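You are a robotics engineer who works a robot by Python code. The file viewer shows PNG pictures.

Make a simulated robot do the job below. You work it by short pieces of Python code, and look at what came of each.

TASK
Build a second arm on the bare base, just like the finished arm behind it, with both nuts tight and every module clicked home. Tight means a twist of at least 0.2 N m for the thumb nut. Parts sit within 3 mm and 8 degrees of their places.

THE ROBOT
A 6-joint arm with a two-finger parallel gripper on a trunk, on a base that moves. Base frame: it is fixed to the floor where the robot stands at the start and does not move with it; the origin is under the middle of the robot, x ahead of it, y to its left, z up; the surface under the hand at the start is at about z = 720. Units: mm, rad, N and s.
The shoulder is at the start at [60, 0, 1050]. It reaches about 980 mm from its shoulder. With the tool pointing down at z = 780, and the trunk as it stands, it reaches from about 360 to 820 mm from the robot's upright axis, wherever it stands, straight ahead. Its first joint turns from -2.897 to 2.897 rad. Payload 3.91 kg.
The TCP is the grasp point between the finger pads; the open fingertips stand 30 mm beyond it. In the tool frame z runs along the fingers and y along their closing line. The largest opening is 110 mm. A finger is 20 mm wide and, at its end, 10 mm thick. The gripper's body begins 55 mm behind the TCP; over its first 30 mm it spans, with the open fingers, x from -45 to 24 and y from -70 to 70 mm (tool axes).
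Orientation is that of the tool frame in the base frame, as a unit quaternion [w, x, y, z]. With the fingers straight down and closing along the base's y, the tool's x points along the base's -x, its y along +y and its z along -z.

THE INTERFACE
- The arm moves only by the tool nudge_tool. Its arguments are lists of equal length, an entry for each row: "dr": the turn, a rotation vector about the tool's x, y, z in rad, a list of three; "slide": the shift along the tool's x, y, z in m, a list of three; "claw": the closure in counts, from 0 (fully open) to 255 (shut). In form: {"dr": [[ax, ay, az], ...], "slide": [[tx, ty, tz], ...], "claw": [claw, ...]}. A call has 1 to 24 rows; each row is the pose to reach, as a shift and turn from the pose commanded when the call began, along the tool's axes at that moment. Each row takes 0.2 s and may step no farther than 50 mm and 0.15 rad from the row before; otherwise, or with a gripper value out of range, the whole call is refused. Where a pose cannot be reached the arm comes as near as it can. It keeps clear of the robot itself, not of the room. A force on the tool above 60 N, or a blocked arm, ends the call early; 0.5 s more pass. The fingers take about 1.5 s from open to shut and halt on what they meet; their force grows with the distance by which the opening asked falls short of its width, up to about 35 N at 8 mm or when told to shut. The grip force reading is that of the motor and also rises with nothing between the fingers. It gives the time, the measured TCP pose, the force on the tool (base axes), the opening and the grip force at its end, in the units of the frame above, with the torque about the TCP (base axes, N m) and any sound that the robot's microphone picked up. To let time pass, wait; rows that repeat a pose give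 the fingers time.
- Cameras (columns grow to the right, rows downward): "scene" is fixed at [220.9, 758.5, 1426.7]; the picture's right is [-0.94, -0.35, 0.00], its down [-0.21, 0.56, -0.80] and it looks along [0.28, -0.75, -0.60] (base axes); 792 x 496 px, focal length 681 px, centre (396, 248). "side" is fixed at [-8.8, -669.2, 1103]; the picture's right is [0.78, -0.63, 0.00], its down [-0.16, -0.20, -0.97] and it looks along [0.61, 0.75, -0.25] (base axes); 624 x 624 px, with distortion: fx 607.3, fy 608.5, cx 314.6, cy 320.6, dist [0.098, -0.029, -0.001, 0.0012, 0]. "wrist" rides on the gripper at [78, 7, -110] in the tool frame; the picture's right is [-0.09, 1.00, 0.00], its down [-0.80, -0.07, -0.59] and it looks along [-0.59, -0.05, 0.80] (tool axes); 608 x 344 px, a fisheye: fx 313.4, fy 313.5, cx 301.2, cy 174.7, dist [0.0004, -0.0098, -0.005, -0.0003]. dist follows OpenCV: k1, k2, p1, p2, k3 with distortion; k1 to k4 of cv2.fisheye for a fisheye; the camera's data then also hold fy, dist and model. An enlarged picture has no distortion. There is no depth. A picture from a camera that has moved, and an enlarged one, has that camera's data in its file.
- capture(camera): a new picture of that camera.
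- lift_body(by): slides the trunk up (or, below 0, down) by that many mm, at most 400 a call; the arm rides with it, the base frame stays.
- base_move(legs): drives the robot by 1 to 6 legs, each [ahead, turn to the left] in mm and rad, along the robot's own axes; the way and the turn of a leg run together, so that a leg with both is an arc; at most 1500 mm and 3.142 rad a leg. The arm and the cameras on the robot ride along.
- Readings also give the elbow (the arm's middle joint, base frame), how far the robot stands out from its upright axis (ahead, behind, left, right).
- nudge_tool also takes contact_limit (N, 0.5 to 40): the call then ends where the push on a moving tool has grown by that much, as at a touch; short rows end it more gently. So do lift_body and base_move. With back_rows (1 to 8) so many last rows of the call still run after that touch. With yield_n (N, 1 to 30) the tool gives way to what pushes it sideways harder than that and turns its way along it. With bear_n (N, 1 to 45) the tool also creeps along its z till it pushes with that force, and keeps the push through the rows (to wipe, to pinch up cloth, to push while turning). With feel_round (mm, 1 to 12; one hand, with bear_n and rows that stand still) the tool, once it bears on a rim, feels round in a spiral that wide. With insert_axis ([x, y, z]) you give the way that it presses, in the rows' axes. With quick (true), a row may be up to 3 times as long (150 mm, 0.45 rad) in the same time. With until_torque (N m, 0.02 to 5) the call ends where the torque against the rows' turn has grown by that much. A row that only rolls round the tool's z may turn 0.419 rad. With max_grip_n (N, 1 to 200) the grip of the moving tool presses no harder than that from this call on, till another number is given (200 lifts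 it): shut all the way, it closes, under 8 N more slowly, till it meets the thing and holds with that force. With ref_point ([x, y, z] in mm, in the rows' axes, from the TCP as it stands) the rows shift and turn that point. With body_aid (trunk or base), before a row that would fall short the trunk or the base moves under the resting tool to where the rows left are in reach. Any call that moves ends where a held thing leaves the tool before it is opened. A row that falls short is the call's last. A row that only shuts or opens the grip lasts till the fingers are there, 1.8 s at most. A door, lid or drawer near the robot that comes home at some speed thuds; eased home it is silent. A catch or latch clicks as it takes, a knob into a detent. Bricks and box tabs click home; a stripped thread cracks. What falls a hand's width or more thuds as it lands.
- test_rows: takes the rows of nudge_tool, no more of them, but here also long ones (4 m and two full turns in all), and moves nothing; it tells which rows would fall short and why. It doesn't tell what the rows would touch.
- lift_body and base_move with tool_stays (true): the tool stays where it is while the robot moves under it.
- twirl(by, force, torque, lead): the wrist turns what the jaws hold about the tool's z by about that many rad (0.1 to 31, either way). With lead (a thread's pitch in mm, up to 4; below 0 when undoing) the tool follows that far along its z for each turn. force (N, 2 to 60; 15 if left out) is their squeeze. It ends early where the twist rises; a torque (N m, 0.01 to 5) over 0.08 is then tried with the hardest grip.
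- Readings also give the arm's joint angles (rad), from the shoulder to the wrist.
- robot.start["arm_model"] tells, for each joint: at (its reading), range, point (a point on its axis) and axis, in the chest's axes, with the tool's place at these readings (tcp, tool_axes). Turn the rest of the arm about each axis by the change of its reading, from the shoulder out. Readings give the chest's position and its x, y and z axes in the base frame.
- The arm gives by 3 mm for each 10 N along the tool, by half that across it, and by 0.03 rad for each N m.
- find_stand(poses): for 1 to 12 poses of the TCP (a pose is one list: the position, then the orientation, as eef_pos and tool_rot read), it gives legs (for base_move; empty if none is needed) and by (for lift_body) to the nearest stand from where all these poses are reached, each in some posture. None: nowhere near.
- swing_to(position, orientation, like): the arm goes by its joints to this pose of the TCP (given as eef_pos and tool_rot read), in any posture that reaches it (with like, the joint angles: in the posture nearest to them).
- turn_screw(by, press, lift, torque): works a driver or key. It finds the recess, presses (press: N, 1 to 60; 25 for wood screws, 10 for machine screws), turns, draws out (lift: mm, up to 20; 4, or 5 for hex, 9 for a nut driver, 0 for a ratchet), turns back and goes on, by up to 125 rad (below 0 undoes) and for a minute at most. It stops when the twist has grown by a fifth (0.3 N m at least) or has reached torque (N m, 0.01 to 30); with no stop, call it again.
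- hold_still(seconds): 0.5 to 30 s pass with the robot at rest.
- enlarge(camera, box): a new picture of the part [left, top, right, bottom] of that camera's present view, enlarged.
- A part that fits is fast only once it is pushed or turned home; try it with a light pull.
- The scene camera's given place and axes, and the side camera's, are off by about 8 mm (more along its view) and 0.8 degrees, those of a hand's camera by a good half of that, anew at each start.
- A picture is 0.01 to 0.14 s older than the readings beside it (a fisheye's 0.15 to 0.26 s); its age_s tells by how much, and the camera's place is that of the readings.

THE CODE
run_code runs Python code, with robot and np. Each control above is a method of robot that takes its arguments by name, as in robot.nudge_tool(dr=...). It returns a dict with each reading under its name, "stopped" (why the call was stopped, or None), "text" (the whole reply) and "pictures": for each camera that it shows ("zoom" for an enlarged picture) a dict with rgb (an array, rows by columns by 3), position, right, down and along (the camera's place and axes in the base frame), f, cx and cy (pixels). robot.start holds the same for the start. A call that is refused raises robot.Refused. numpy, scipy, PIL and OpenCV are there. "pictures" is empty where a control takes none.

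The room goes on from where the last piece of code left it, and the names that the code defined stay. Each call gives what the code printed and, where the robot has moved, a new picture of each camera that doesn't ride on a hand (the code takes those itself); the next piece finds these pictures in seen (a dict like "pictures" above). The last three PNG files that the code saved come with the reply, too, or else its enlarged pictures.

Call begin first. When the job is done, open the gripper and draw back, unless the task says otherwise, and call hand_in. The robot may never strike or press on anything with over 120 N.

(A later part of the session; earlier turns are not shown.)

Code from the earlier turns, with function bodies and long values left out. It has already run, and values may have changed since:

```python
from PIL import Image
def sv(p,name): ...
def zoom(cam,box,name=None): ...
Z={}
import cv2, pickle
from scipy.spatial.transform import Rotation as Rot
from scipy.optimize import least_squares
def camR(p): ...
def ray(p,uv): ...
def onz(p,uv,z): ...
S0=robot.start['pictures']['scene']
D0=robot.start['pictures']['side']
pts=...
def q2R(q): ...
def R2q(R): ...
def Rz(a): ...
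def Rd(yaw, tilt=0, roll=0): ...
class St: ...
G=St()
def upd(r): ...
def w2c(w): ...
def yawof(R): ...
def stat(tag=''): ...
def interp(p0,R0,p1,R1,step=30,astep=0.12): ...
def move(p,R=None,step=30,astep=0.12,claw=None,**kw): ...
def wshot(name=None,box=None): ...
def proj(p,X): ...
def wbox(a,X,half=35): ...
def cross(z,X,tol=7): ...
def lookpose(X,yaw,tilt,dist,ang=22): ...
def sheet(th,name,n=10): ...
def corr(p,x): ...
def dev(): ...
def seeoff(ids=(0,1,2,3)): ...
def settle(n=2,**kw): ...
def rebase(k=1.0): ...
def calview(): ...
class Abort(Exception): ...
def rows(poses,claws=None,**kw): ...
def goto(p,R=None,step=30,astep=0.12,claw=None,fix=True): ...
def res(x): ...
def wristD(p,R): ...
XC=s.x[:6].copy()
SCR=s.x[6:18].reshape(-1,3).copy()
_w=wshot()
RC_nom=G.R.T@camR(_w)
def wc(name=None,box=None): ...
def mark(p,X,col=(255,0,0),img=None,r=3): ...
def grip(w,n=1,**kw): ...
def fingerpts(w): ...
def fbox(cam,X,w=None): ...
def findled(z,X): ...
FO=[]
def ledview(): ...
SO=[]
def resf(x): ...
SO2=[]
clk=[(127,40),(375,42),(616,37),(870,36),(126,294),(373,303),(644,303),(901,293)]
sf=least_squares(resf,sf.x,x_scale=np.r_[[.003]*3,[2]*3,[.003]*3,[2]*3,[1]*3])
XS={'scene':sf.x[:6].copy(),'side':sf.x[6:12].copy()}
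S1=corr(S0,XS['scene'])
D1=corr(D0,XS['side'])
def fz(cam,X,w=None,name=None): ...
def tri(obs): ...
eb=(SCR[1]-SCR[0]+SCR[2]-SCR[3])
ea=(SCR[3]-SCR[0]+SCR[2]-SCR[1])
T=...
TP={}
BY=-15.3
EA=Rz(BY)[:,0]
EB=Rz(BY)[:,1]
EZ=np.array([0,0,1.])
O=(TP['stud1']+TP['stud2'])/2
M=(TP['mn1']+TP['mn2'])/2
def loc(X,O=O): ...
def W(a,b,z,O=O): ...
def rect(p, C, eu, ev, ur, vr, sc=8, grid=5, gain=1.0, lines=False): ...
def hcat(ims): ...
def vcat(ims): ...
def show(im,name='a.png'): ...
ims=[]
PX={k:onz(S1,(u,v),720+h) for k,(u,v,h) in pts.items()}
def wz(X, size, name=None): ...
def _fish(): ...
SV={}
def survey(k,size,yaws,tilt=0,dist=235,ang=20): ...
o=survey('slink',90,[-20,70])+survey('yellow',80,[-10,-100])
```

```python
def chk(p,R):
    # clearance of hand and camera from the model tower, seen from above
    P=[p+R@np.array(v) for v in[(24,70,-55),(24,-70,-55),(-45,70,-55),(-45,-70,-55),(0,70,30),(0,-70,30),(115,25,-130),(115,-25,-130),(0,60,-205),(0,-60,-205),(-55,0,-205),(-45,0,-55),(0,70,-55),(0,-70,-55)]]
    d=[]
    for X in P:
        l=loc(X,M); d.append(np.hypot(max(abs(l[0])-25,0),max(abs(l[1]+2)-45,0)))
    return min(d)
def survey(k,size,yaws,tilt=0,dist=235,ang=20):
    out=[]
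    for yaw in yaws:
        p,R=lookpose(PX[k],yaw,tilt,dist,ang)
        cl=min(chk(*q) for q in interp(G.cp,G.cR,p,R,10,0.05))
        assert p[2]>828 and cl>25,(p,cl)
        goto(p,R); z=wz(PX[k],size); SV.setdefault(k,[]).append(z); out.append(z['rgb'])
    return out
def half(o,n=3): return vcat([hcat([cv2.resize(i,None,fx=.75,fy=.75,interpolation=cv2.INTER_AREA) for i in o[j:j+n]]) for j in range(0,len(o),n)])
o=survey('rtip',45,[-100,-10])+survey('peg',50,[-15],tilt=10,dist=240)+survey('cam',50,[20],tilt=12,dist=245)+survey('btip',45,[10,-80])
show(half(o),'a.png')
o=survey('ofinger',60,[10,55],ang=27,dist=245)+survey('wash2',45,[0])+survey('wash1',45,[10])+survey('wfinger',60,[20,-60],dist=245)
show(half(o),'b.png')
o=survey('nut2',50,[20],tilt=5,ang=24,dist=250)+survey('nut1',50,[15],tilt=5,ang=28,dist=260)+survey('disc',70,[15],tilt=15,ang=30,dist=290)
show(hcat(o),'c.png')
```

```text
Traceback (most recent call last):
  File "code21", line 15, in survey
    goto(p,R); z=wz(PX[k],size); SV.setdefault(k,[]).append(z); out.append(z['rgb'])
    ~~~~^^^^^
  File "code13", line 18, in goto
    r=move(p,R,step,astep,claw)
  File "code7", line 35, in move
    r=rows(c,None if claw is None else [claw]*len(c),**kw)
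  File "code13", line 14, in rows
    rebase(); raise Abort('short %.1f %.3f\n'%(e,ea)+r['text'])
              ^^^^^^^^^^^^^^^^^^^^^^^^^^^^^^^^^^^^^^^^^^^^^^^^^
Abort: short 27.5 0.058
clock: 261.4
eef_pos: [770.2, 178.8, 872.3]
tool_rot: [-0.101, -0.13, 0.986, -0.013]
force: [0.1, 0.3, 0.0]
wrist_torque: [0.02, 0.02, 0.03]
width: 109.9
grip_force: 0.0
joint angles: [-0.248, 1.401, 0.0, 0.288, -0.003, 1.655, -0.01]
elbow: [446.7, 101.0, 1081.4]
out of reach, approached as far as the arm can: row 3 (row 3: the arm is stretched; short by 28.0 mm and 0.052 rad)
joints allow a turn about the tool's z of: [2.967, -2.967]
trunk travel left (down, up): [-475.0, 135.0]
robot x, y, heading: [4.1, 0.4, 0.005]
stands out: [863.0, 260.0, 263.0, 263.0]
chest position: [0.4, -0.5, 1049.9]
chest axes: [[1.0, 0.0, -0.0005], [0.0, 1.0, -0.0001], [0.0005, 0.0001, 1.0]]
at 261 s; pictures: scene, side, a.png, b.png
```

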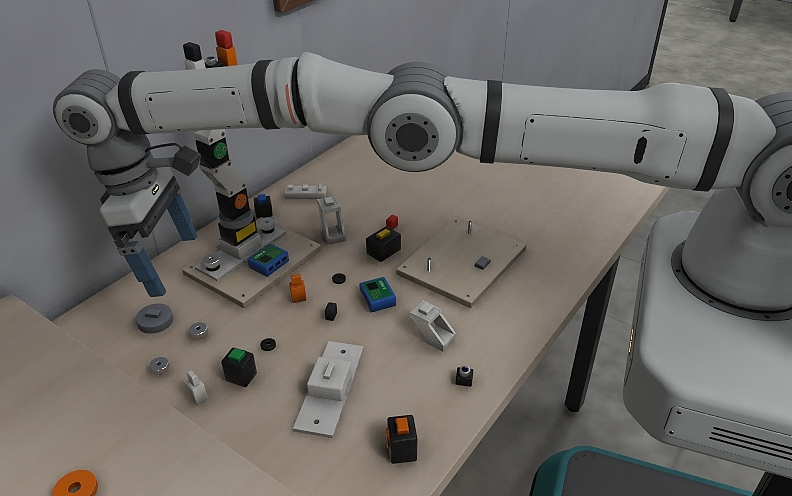

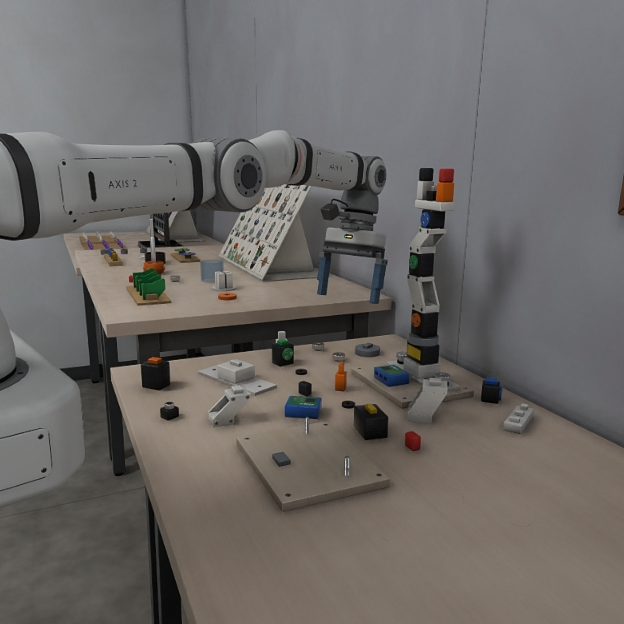

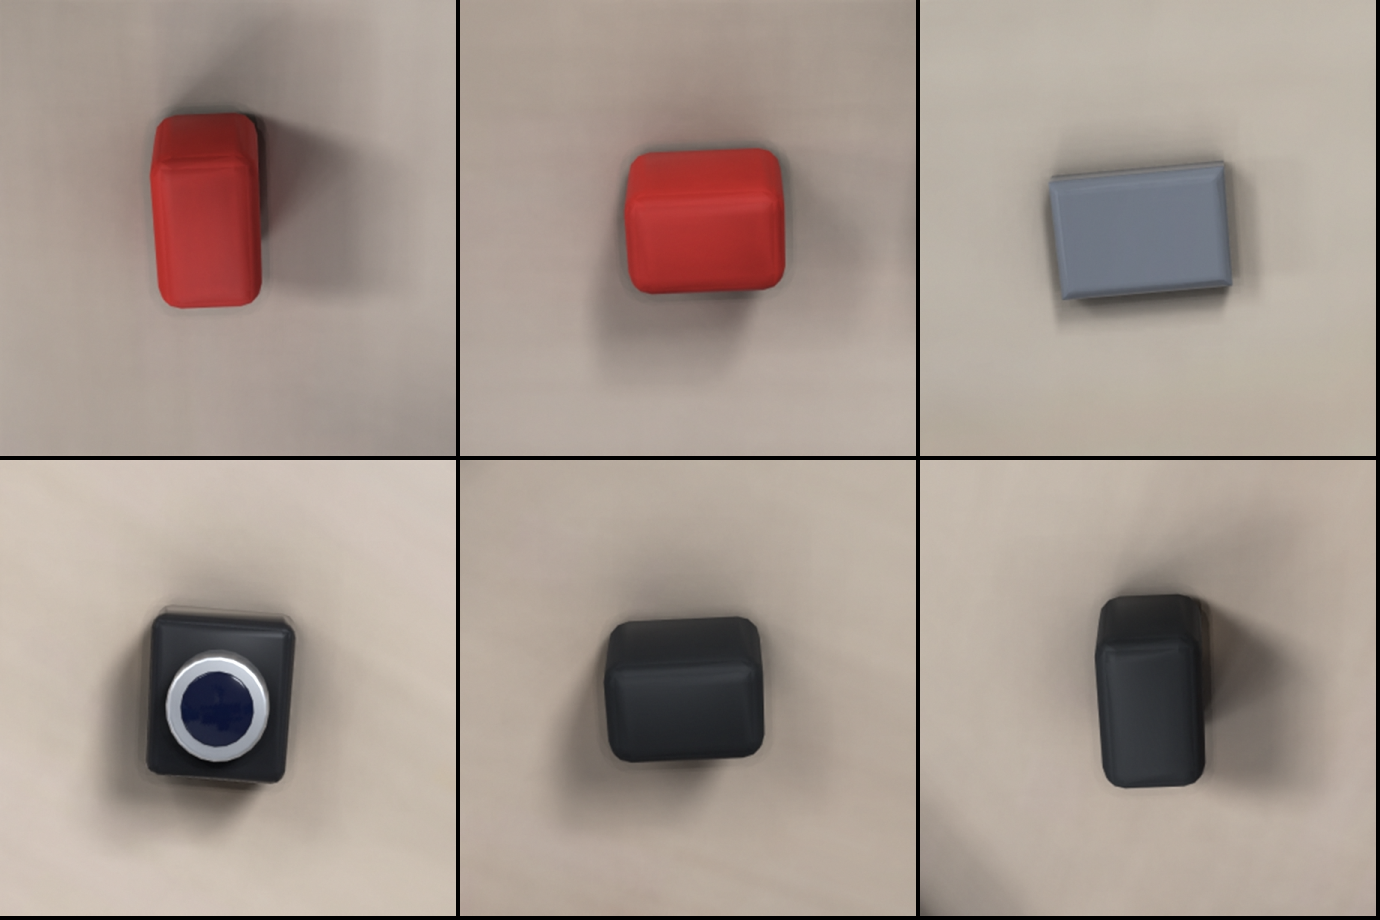

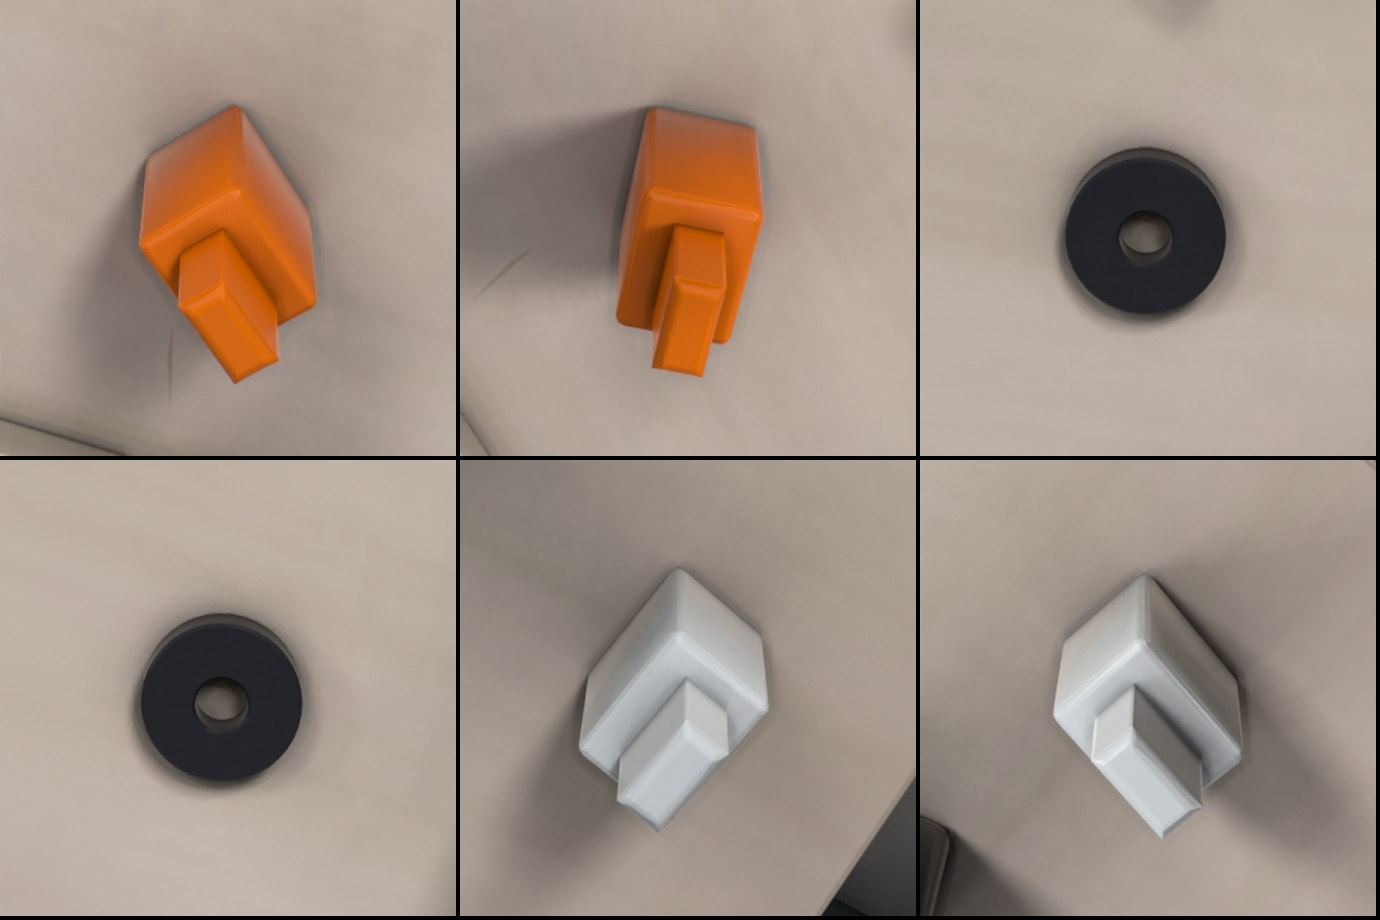

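```python
settle(); z=wz(PX['disc'],70); SV['disc']=[z]
show(hcat([SV['nut2'][0]['rgb'],SV['nut1'][0]['rgb'],z['rgb']]),'a.png')
goto([600,150,880],Rd(10)); goto([580,-120,880],Rd(-15))
o=survey('llink',100,[-15,30],ang=27,dist=270)
goto([600,-200,880],Rd(-15))
o+=survey('palm',110,[-15,35],ang=24,dist=250)
show(vcat([hcat(o[:2]),hcat(o[2:])]),'b.png')
goto([700,-220,870],Rd(30))
o=survey('blue',70,[40],ang=32,dist=270,tilt=0)
goto([600,-200,880],Rd(-15))
o+=[fz('side',PX['blue'],104)['rgb'],fz('side',PX['palm'],104)['rgb']]
show(hcat(o),'c.png')
```

```text
at 287 s; pictures: scene, side, a.png, b.png, c.png
```

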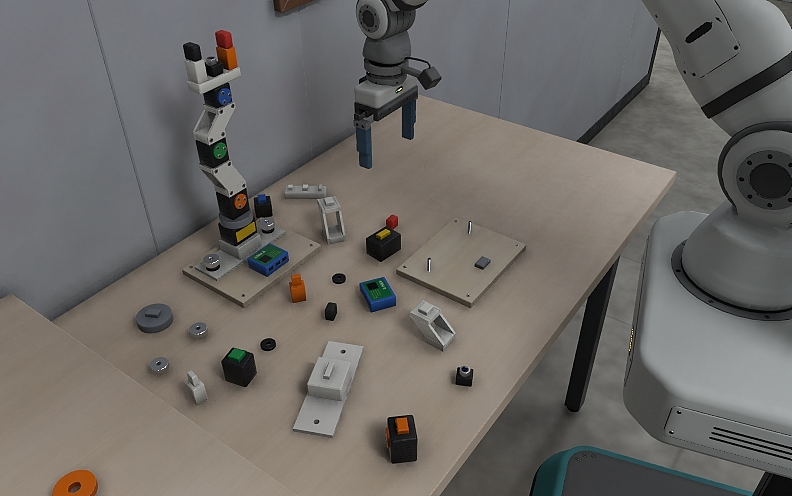

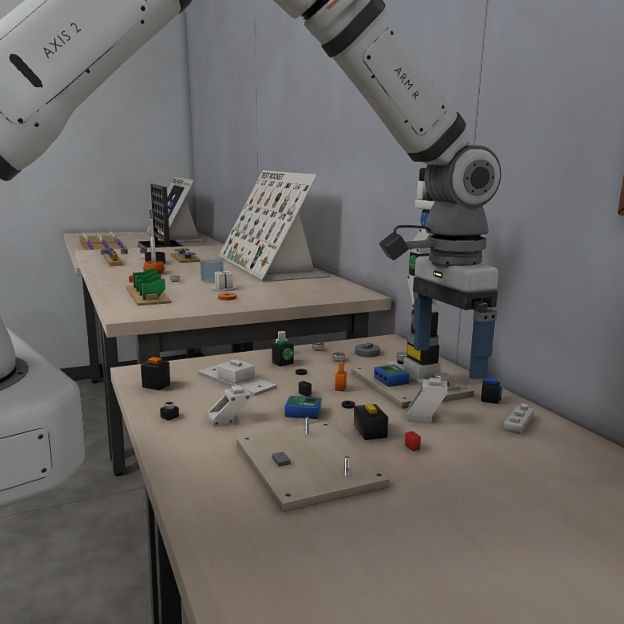

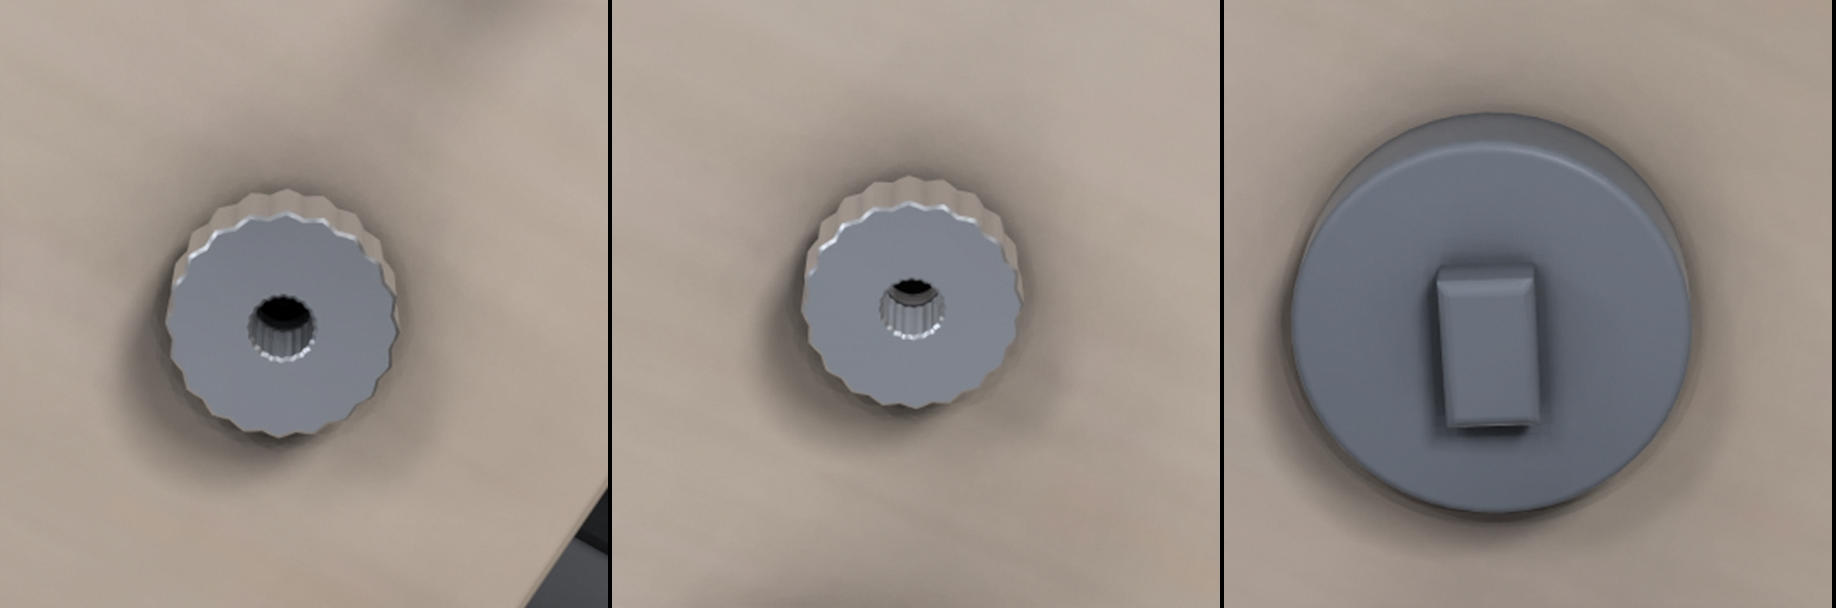

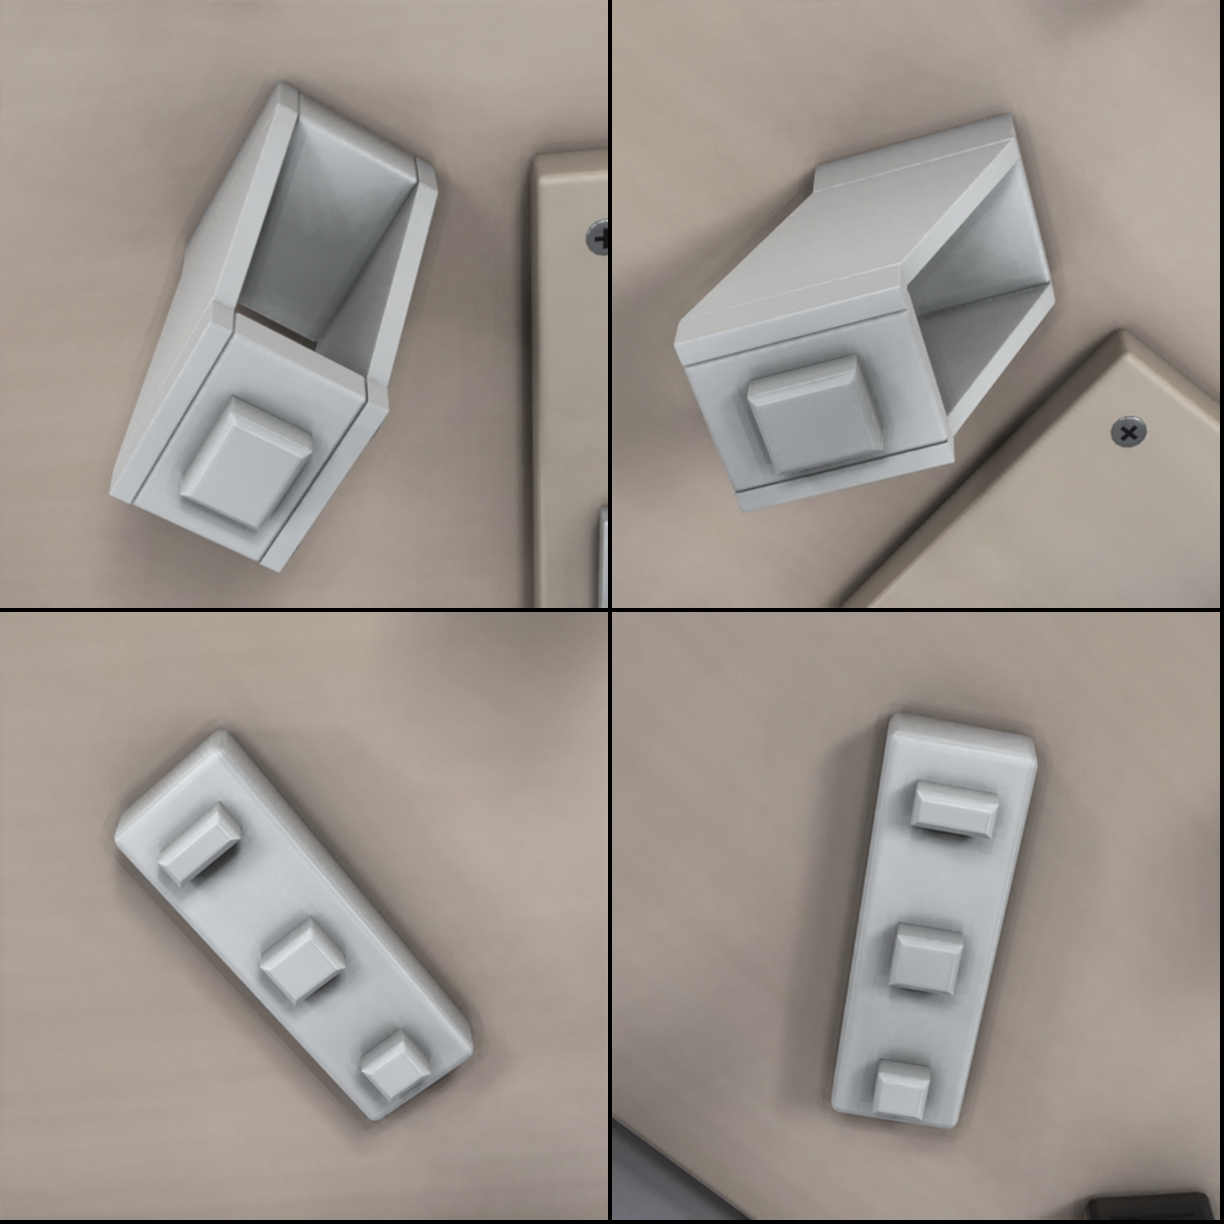

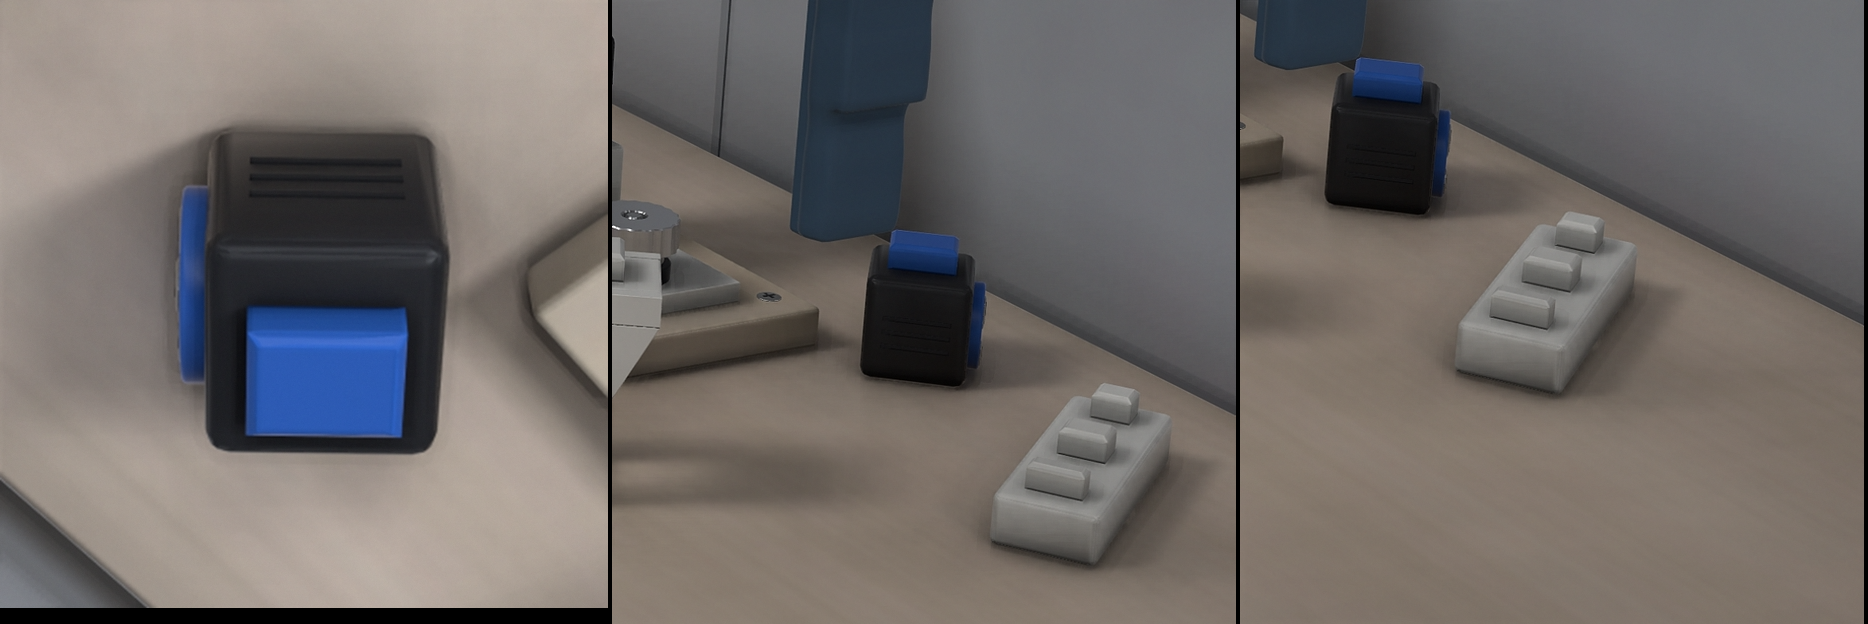

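```python
goto([480,-330,980],Rd(-15))
for k in PX:
    if k in SV:
        SV[k]=SV[k]+[fz('side',PX[k],104 if k!='foot' else 130),fz('scene',PX[k],132 if k!='foot' else 180)]
from scipy.spatial import ConvexHull
_sp=np.array([[np.cos(t)*np.cos(f),np.sin(t)*np.cos(f),np.sin(f)] for t in np.radians([0,30,60,90]) for f in np.radians([0,30,60])]+[[0,0,1.]])
def rbox(ca,cb,z0,la,lb,h,r=1.5):
    S=np.array([[i,j,k] for i in(-1,1) for j in(-1,1) for k in(-1,1)])
    return np.vstack([[ca,cb,z0+h/2]+s*(np.array([la,lb,h])/2-r+r*_sp) for s in S])
def sbox(ca,cb,z0,la,lb,h):
    return np.array([[ca+i*la/2,cb+j*lb/2,z0+k*h] for i in(-1,1) for j in(-1,1) for k in(0,1)])
def peg(ca,cb,z0,la,lb,h,ch=1.2):
    return np.array([[ca+i*(la/2-c),cb+j*(lb/2-c),z] for i in(-1,1) for j in(-1,1) for z,c in((z0,0),(z0+h-ch,0),(z0+h,ch))])
def cyl(ca,cb,z0,d,h,r=0.3,n=48):
    t=np.arange(n)*2*np.pi/n
    return np.vstack([np.c_[ca+(d/2-c)*np.cos(t),cb+(d/2-c)*np.sin(t),np.full(n,z)] for z,c in((z0,r),(z0+.3*r,.3*r),(z0+r,0),(z0+h-r,0),(z0+h-.3*r,.3*r),(z0+h,r))])
def flat(ca,cb,z,la,lb): return sbox(ca,cb,z-0.01,la,lb,0.01)
def circ(ca,cb,z,d): return cyl(ca,cb,z-0.02,d,0.02,0.005)
def placed(P,q):
    R=Rz(q['yaw'])@Rot.from_rotvec(np.radians([q.get('rx',0),q.get('ry',0),0])).as_matrix()
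    return P@R.T+[q['x'],q['y'],q['z']]
def hidden(X,cam,eqs):
    d=cam-X; lo=np.zeros(len(X)); hi=np.ones(len(X))
    for e in eqs:
        den=d@e[:3]; num=-(X@e[:3]+e[3]+0.35)
        t=num/np.where(abs(den)<1e-9,1e-9,den)
        hi=np.where(den>=0,np.minimum(hi,t),hi); lo=np.where(den<0,np.maximum(lo,t),lo)
    return lo<hi
def samples(model,q,p,occ=(),step=0.8):
    pcs=[placed(P,q) for P in model(q)]; out=[]
    eqs=[np.unique(ConvexHull(P,qhull_options='QJ').equations.round(2),axis=0) for P in pcs+list(occ)]
    for k,P in enumerate(pcs):
        uv=proj(p,P); hv=ConvexHull(uv).vertices; s=p['f']/((P.mean(0)-p['position'])@p['along']); acc=0
        for i,j in zip(hv,np.roll(hv,-1)):
            L=np.linalg.norm(uv[j]-uv[i])/s
            if L<1e-6: continue
            tg=(uv[j]-uv[i])/L/s; n=np.array([tg[1],-tg[0]])
            ts=np.arange(acc,L,step); acc=(acc-L)%step
            if not len(ts): continue
            t=ts/L; X=P[i]+t[:,None]*(P[j]-P[i]); ok=np.ones(len(t),bool)
            for m,e in enumerate(eqs):
                if m!=k: ok&=~hidden(X,p['position'],e)
            out+=[(k,i,j,tt,n[0],n[1],s) for tt in t[ok]]
    return np.array(out)
def spts(model,q,S):
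    pcs=model(q); off=np.r_[0,np.cumsum([len(P) for P in pcs])]; A=placed(np.vstack(pcs),q); k=S[:,0].astype(int)
    return A[off[k]+S[:,1].astype(int)]*(1-S[:,3:4])+A[off[k]+S[:,2].astype(int)]*S[:,3:4]
def edges(p,uv,S,rng):
    if 'lg' not in p: p['lg']=cv2.GaussianBlur(np.sqrt(p['rgb'].astype(np.float32)+5)*16,(0,0),0.8)
    s=S[:,6].mean(); n=S[:,4:6]; tg=n[:,::-1]*[1,-1]; m=int(rng*s)+3; ds=np.arange(-m,m+.1,.5); prof=0
    for t in(-2,0,2):
        Q=(uv[:,None]+ds[None,:,None]*n[:,None]+t*tg[:,None]).astype(np.float32); prof=prof+cv2.remap(p['lg'],Q[...,0],Q[...,1],cv2.INTER_LINEAR)/3
    g=np.linalg.norm(prof[:,4:]-prof[:,:-4],axis=2); d=ds[2:-2]; sc=g*np.exp(-(d/(rng*s))**2*0.7); i=sc.argmax(1); gm=g[np.arange(len(i)),i]
    H,Wd=p['rgb'].shape[:2]; ok=(uv[:,0]>m)&(uv[:,0]<Wd-m)&(uv[:,1]>m)&(uv[:,1]<H-m)&(i>0)&(i<len(d)-1)
    return uv+d[i][:,None]*n,np.clip((gm-2)/10,0,1)*ok
def fit(model,q,free,views,rngs=(2.5,1.5,.8,.5),occ=None,shift=0.3,verbose=True):
    q=dict(q); sh=np.zeros((len(views),2))
    for rng in rngs:
        D=[]
        for vi,p in enumerate(views):
            S=samples(model,q,p,occ(p) if occ else ()); uv=proj(p,spts(model,q,S))+sh[vi]*S[:,6:7]; tgt,w=edges(p,uv,S,rng); D.append((S,tgt,w))
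        x0=np.array([q[k] for k in free],float)
        def f(x):
            qq=dict(q); qq.update(zip(free,x)); s_=x[len(free):].reshape(-1,2); out=[]
            for p,(S,tgt,w),d in zip(views,D,s_):
                out.append((((proj(p,spts(model,qq,S))-tgt)/S[:,6:7]+d)*S[:,4:6]).sum(1)*w)
            return np.r_[np.concatenate(out),s_.ravel()*(0.06/shift),(x[:len(free)]-x0)*0.02]
        so=least_squares(f,np.r_[x0,sh.ravel()],loss='cauchy',f_scale=max(rng/4,.15),max_nfev=15); q.update(zip(free,so.x.tolist())); sh=so.x[len(free):].reshape(-1,2)
    if verbose: print({k:round(q[k],2) for k in free},'rms %.2f'%so.fun.std(),'sh',sh.round(1).tolist())
    q['_sh']=sh; return q
def overlay(model,q,views,occ=None,size=380,gain=1.3):
    ims=[]
    for vi,p in enumerate(views):
        S=samples(model,q,p,occ(p) if occ else (),step=1.0); uv=proj(p,spts(model,q,S))
        if '_sh' in q and len(q['_sh'])==len(views): uv=uv+q['_sh'][vi]*S[:,6:7]
        c=(uv.min(0)+uv.max(0))/2; k=size/(np.ptp(uv,axis=0).max()*1.25)
        im=cv2.warpAffine(p['rgb'],np.array([[k,0,size/2-k*c[0]],[0,k,size/2-k*c[1]]]),(size,size),flags=cv2.INTER_LINEAR); im=(255*(im/255.)**(1/gain)).astype(np.uint8)
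        for u,v in (uv-c)*k+size/2: cv2.circle(im,(int(u*16),int(v*16)),12,(255,0,255),-1,cv2.LINE_AA,4)
        ims.append(im)
    return hcat(ims)
ZT=719.8
def init(k,vi,c,u0,u1,h):
    p=SV[k][vi]; X=onz(p,[c,u0,u1],ZT+h); d=X[2]-X[1]; return dict(x=X[0,0],y=X[0,1],z=ZT,yaw=np.degrees(np.arctan2(d[1],d[0])))
def m_servo(q): return [rbox(0,0,0,q['la'],q['lb'],q['h'],q['r']),peg(0,0,q['h'],q['pa'],q['pb'],q['ph'])]
Q={}; MD={}
Q['orange']=dict(init('orange',0,(296,412),(211,468),(212,350),50),la=30,lb=36,h=44,r=2,pa=13,pb=18,ph=6)
Q['green']=dict(init('green',0,(284,408),(237,306),(370,342),46),la=28,lb=32,h=40,r=2,pa=15,pb=17,ph=6)
Q['yellow']=dict(init('yellow',0,(296,395),(208,414),(218,325),42),la=34,lb=48,h=36,r=2,pa=10,pb=22,ph=6)
Q['blue']=dict(init('blue',0,(326,387),(248,309),(405,309),36),la=28,lb=28,h=30,r=2,pa=19,pb=14,ph=6)
ims=[]
for k in('orange','green','yellow','blue'):
    MD[k]=m_servo; print(k,end=' '); Q[k]=fit(m_servo,Q[k],['x','y','yaw','la','lb','h','pa','pb','ph'],SV[k]); ims.append(overlay(m_servo,Q[k],SV[k]))
show(vcat(ims))
```

```text
orange {'x': 400.84, 'y': 268.15, 'yaw': -152.28, 'la': 31.42, 'lb': 37.07, 'h': 43.42, 'pa': 13.12, 'pb': 18.47, 'ph': 7.18} rms 0.14 sh [[-2.0, 1.8], [2.0, 1.8], [2.9, -0.0], [-1.4, -1.8]]
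green {'x': 647.52, 'y': 237.37, 'yaw': 88.88, 'la': 29.11, 'lb': 33.01, 'h': 39.43, 'pa': 15.34, 'pb': 15.85, 'ph': 7.25} rms 0.15 sh [[-5.4, 0.8], [-0.5, 4.2], [3.8, 1.6], [1.9, -3.8]]
yellow {'x': 566.68, 'y': -92.86, 'yaw': 156.85, 'la': 35.13, 'lb': 49.15, 'h': 33.33, 'pa': 9.96, 'pb': 21.91, 'ph': 7.29} rms 0.12 sh [[-0.0, 1.0], [2.2, -1.0], [1.6, -0.6], [-1.9, -0.9]]
blue {'x': 813.45, 'y': -124.06, 'yaw': 123.46, 'la': 27.58, 'lb': 29.42, 'h': 29.67, 'pa': 18.05, 'pb': 13.98, 'ph': 6.75} rms 0.19 sh [[-0.4, 0.7], [-0.1, -0.4], [-0.8, -0.2]]
at 289 s; pictures: scene, side, a.png
```

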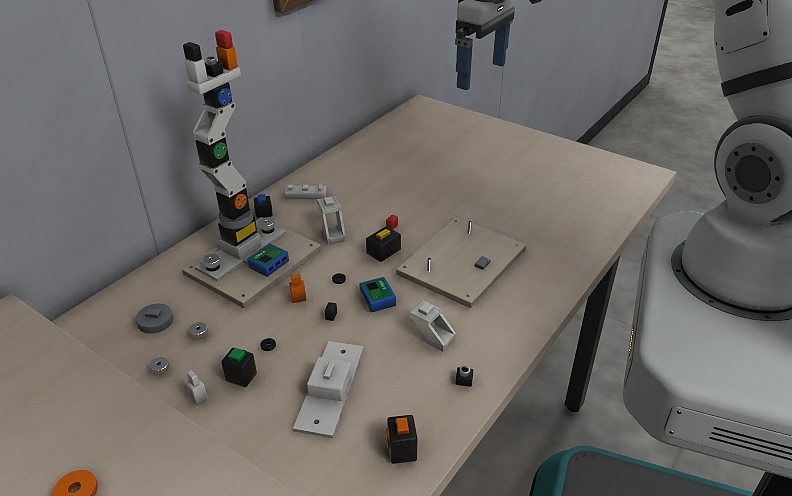

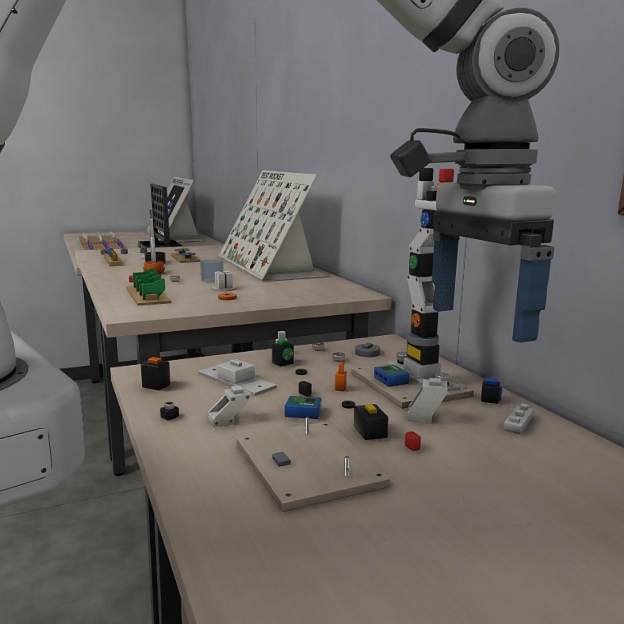

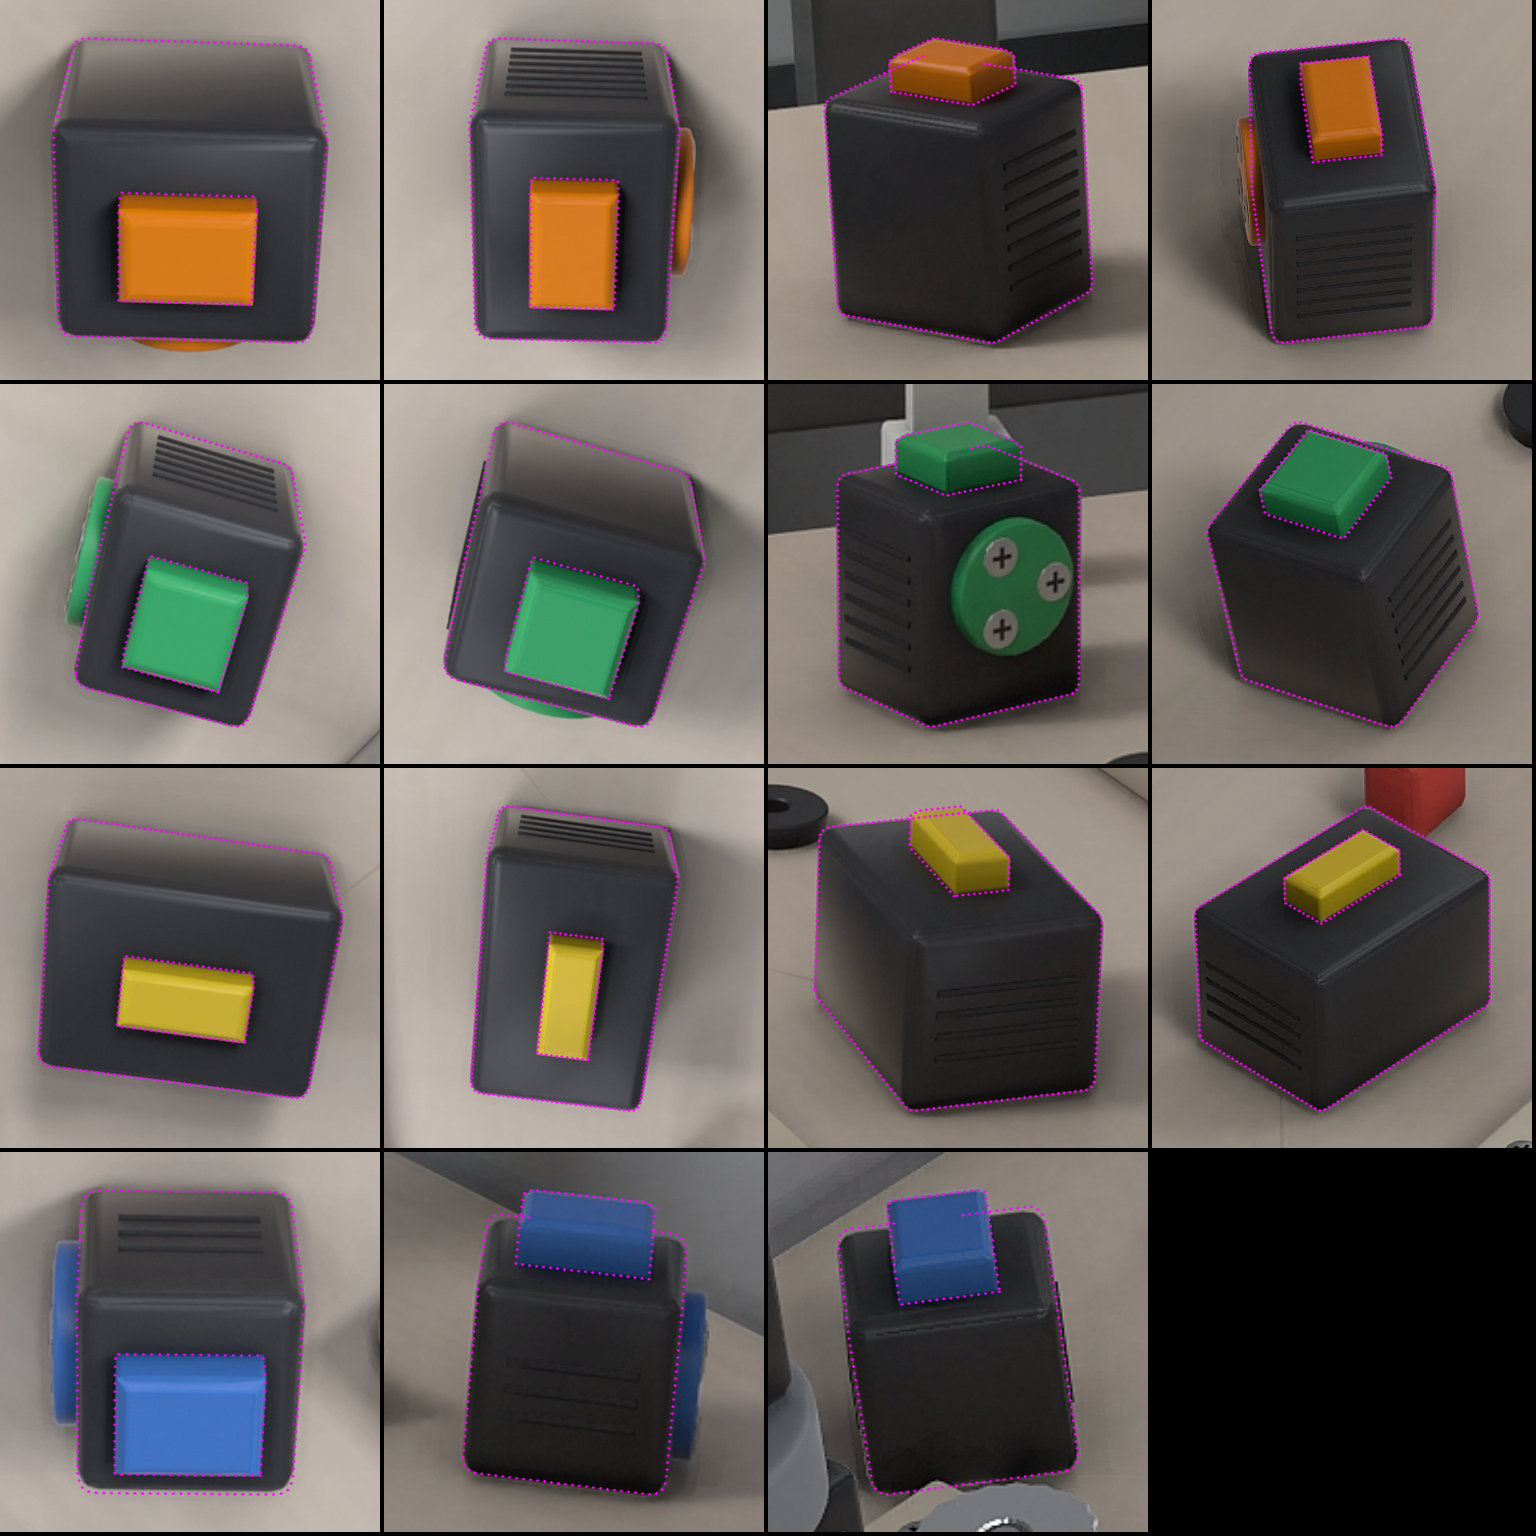

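```python
def fit(model,q,free,views,rngs=(2.5,1.5,.8,.5),occ=None,shift=0.3,verbose=True,sh0=False):
    q=dict(q); sh=q['_sh'].copy() if sh0 else np.zeros((len(views),2)); nf=len(free)
    for rng in rngs:
        D=[]
        for vi,p in enumerate(views):
            S=samples(model,q,p,occ(p) if occ else ()); uv=proj(p,spts(model,q,S))+sh[vi]*S[:,6:7]; tgt,w=edges(p,uv,S,rng); D.append((S,tgt,w))
        x0=np.array([q[k] for k in free],float); x=np.r_[x0,sh.ravel()]
        def f(x):
            qq=dict(q); qq.update(zip(free,x)); s_=x[nf:].reshape(-1,2)
            return np.concatenate([(((proj(p,spts(model,qq,S))-tgt)/S[:,6:7]+d)*S[:,4:6]).sum(1) for p,(S,tgt,w),d in zip(views,D,s_)])
        w0=np.concatenate([d[2] for d in D]); r0=f(x); J=np.array([(f(x+1e-3*e)-r0)/1e-3 for e in np.eye(len(x))]).T
        pw=np.r_[np.full(nf,0.02),np.full(sh.size,0.15/shift)]; xp=np.r_[x0,np.zeros(sh.size)]; dx=np.zeros(len(x))
        for it in range(12):
            r=r0+J@dx; w=w0**2/(1+(r/max(rng/(2+it/3),.12))**2)
            dx=np.linalg.solve(J.T@(J*w[:,None])+np.diag(pw**2),-J.T@(w*r0)-pw**2*(x-xp))
        x=x+dx; q.update(zip(free,x.tolist())); sh=x[nf:].reshape(-1,2); r=r0+J@dx
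    if verbose: print({k:round(q[k],2) for k in free},'inl %.2f'%((abs(r)<.25)*w0).mean(),'sh',sh.round(1).tolist())
    q['_sh']=sh; return q
for k in('orange','green','yellow','blue'):
    print(k,end=' '); Q[k]=fit(m_servo,Q[k],['x','y','yaw','la','lb','h','pa','pb','ph'],SV[k],rngs=(1,1,.6,.5),sh0=True)
def m_box(q): return [rbox(0,0,0,q['la'],q['lb'],q['h'],q['r'])]
def m_ctrl(q): return m_box(q)+[flat(0,0,q['h']+.2,q['ta'],q['tb'])]
def m_cam(q): return m_box(q)+[cyl(0,0,q['h'],q['d'],q['ph'],.6)]
def m_disc(q): return [cyl(0,0,0,q['d'],q['h'],1.0),peg(0,0,q['h'],q['pa'],q['pb'],q['ph'])]
def m_wash(q): return [cyl(0,0,0,q['d'],q['h'],.2),circ(0,0,q['h']+.05,q['dh'])]
def m_nut(q): return [cyl(0,0,q['h']-q['hk'],q['d'],q['hk'],.2),circ(0,0,q['h']+.05,q['dh'])]
def m_foot(q): return [sbox(0,0,0,q['la'],q['lb'],q['t']),rbox(0,0,q['t']-2,q['ba'],q['bb'],q['h']-q['t']+2,1.5),peg(0,0,q['h'],q['pa'],q['pb'],q['ph']),circ(0,q['s']/2,q['t']+.05,q['dh']),circ(0,-q['s']/2,q['t']+.05,q['dh'])]
Q['ctrl']=dict(init('ctrl',0,(307,350),(496,329),(319,161),18),la=42,lb=54,h=18,r=2,ta=35,tb=46)
Q['foot']=dict(init('foot',0,(286,297),(32,270),(43,96),35),la=50,lb=156,t=5,ba=46,bb=50,h=29,pa=8,pb=25,ph=7,s=124,dh=8)
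Q['foot'].update(init('foot',0,(279,256),(32,270),(43,96),5))
Q['disc']=dict(init('disc',0,(266,356),(216,268),(310,266),19),d=50,h=12,pa=12,pb=20,ph=7)
f=4/3
Q['rtip']=dict(init('rtip',0,(208*f,235*f),(165*f,160*f),(170*f,305*f),20),la=18,lb=12,h=20,r=2.5)
Q['btip']=dict(init('btip',0,(224*f,252*f),(150*f,205*f),(300*f,201*f),20),la=18,lb=12,h=20,r=2.5)
Q['cam']=dict(init('cam',0,(218*f,248*f),(150*f,310*f),(153*f,160*f),23),la=22,lb=19,h=16,r=1.5,d=13,ph=7)
Q['ofinger']=dict(init('ofinger',1,(226*f,327*f),(194*f,365*f),(217*f,280*f),45),la=22,lb=16,h=30,r=1.5,pa=13,pb=6,ph=15)
Q['wfinger']=dict(init('wfinger',0,(213*f,315*f),(160*f,340*f),(227*f,262*f),45),la=22,lb=16,h=30,r=1.5,pa=13,pb=7,ph=15)
Q['wash2']=dict(init('wash2',0,(226*f,236*f),(0,0),(0,9),4),d=20,h=4,dh=7)
Q['wash1']=dict(init('wash1',0,(222*f,242*f),(0,0),(0,9),4),d=20,h=4,dh=7)
Q['nut2']=dict(init('nut2',0,(283,327),(0,0),(0,9),14),d=25,h=14,hk=9,dh=7)
Q['nut1']=dict(init('nut1',0,(300,308),(0,0),(0,9),14),d=25,h=14,hk=9,dh=7)
FR={'ctrl':(m_ctrl,'la lb h ta tb yaw'),'foot':(m_foot,'la lb t ba bb h pa pb ph s dh yaw'),'disc':(m_disc,'d h pa pb ph yaw'),'rtip':(m_box,'la lb h yaw'),'btip':(m_box,'la lb h yaw'),'cam':(m_cam,'la lb h d ph yaw'),'ofinger':(m_servo,'la lb h pa pb ph yaw'),'wfinger':(m_servo,'la lb h pa pb ph yaw'),'wash1':(m_wash,'d h dh'),'wash2':(m_wash,'d h dh'),'nut1':(m_nut,'d h hk dh'),'nut2':(m_nut,'d h hk dh')}
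ims={}
for k,(m,fr) in FR.items():
    MD[k]=m; print(k,end=' '); Q[k]=fit(m,Q[k],['x','y']+fr.split(),SV[k],rngs=(2.5,2,1.2,.7,.5)); ims[k]=overlay(m,Q[k],SV[k],size=330)
v=list(ims.values()); show(vcat(v[:4]),'a.png'); show(vcat(v[4:8]),'b.png'); show(vcat(v[8:]),'c.png')
```

```text
orange {'x': 403.09, 'y': 267.23, 'yaw': -152.22, 'la': 31.59, 'lb': 37.12, 'h': 43.46, 'pa': 13.21, 'pb': 18.6, 'ph': 7.14} inl 0.87 sh [[-0.1, 0.3], [0.4, -0.0], [0.4, 0.2], [0.3, -0.4]]
green {'x': 648.7, 'y': 232.97, 'yaw': 88.68, 'la': 29.34, 'lb': 33.04, 'h': 39.47, 'pa': 15.5, 'pb': 15.96, 'ph': 7.16} inl 0.90 sh [[-0.7, 0.8], [-0.6, -0.2], [0.2, 0.7], [0.6, -0.4]]
yellow {'x': 568.21, 'y': -92.99, 'yaw': 156.93, 'la': 35.14, 'lb': 49.17, 'h': 33.36, 'pa': 9.92, 'pb': 21.97, 'ph': 7.34} inl 0.91 sh [[-0.3, -0.4], [0.7, -0.7], [0.4, -0.2], [-0.5, -0.4]]
blue {'x': 814.09, 'y': -123.81, 'yaw': 123.44, 'la': 27.61, 'lb': 29.45, 'h': 29.75, 'pa': 18.07, 'pb': 14.03, 'ph': 6.69} inl 0.80 sh [[-0.2, 0.1], [-0.3, -0.1], [-0.1, -0.2]]
ctrl {'x': 534.13, 'y': 21.55, 'la': 41.76, 'lb': 51.63, 'h': 19.93, 'ta': 33.84, 'tb': 43.82, 'yaw': -137.65} inl 0.98 sh [[-0.9, -0.4], [-0.8, -1.4], [0.3, 0.6], [0.5, -0.4]]
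foot {'x': 528.56, 'y': 206.94, 'la': 50.8, 'lb': 156.08, 't': 5.29, 'ba': 44.77, 'bb': 49.9, 'h': 29.33, 'pa': 6.05, 'pb': 23.79, 'ph': 7.6, 's': 123.86, 'dh': 6.97, 'yaw': -171.43} inl 0.77 sh [[-0.9, -1.0], [-2.0, 5.3], [-1.1, 0.6], [0.8, 0.3]]
disc {'x': 826.08, 'y': 180.68, 'd': 51.84, 'h': 13.36, 'pa': 11.83, 'pb': 19.93, 'ph': 7.28, 'yaw': 101.9} inl 0.94 sh [[-0.3, -0.2], [0.3, 1.5], [0.0, 0.5]]
rtip {'x': 580.41, 'y': -164.4, 'la': 20.68, 'lb': 13.71, 'h': 20.5, 'yaw': -102.96} inl 0.95 sh [[0.2, 0.7], [-0.0, -0.4], [-0.1, -0.2], [-0.7, 0.1]]
btip {'x': 584.16, 'y': 81.11, 'la': 20.67, 'lb': 13.69, 'h': 20.51, 'yaw': 97.07} inl 0.99 sh [[-0.3, 0.0], [-0.2, -0.5], [0.3, 0.3], [-0.2, -0.0]]
cam {'x': 363.52, 'y': 134.05, 'la': 21.39, 'lb': 19.74, 'h': 15.36, 'd': 13.97, 'ph': 7.23, 'yaw': -169.63} inl 0.93 sh [[0.1, 0.6], [-0.1, 0.2], [0.5, -0.3]]
ofinger {'x': 649.33, 'y': 62.38, 'la': 21.82, 'lb': 16.78, 'h': 29.96, 'pa': 13.69, 'pb': 6.83, 'ph': 17.05, 'yaw': -143.75} inl 0.93 sh [[0.2, 0.5], [-0.2, 0.5], [-0.2, 0.8], [0.7, 0.2]]
wfinger {'x': 683.35, 'y': 283.5, 'la': 21.95, 'lb': 17.0, 'h': 29.58, 'pa': 13.95, 'pb': 6.93, 'ph': 16.83, 'yaw': 154.59} inl 0.78 sh [[-0.5, -0.2], [0.5, -0.6], [-0.0, 0.3], [0.1, 0.2]]
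wash1 {'x': 643.6, 'y': 167.32, 'd': 21.8, 'h': 4.59, 'dh': 7.14} inl 0.96 sh [[0.2, 0.6], [-0.1, 0.7], [0.3, 0.1]]
wash2 {'x': 609.59, 'y': -1.16, 'd': 21.86, 'h': 4.54, 'dh': 7.13} inl 0.93 sh [[-0.2, 0.8], [-0.4, 0.3], [0.3, 0.2]]
nut1 {'x': 748.88, 'y': 181.49, 'd': 25.16, 'h': 11.67, 'hk': 8.34, 'dh': 6.71} inl 0.92 sh [[-0.1, -0.0], [-0.2, -0.0], [-0.1, -0.1]]
nut2 {'x': 760.57, 'y': 259.05, 'd': 25.23, 'h': 11.59, 'hk': 8.29, 'dh': 6.75} inl 0.93 sh [[-0.2, 0.5], [-0.5, 0.1], [0.2, -0.1]]
at 289 s; pictures: a.png, b.png, c.png
```

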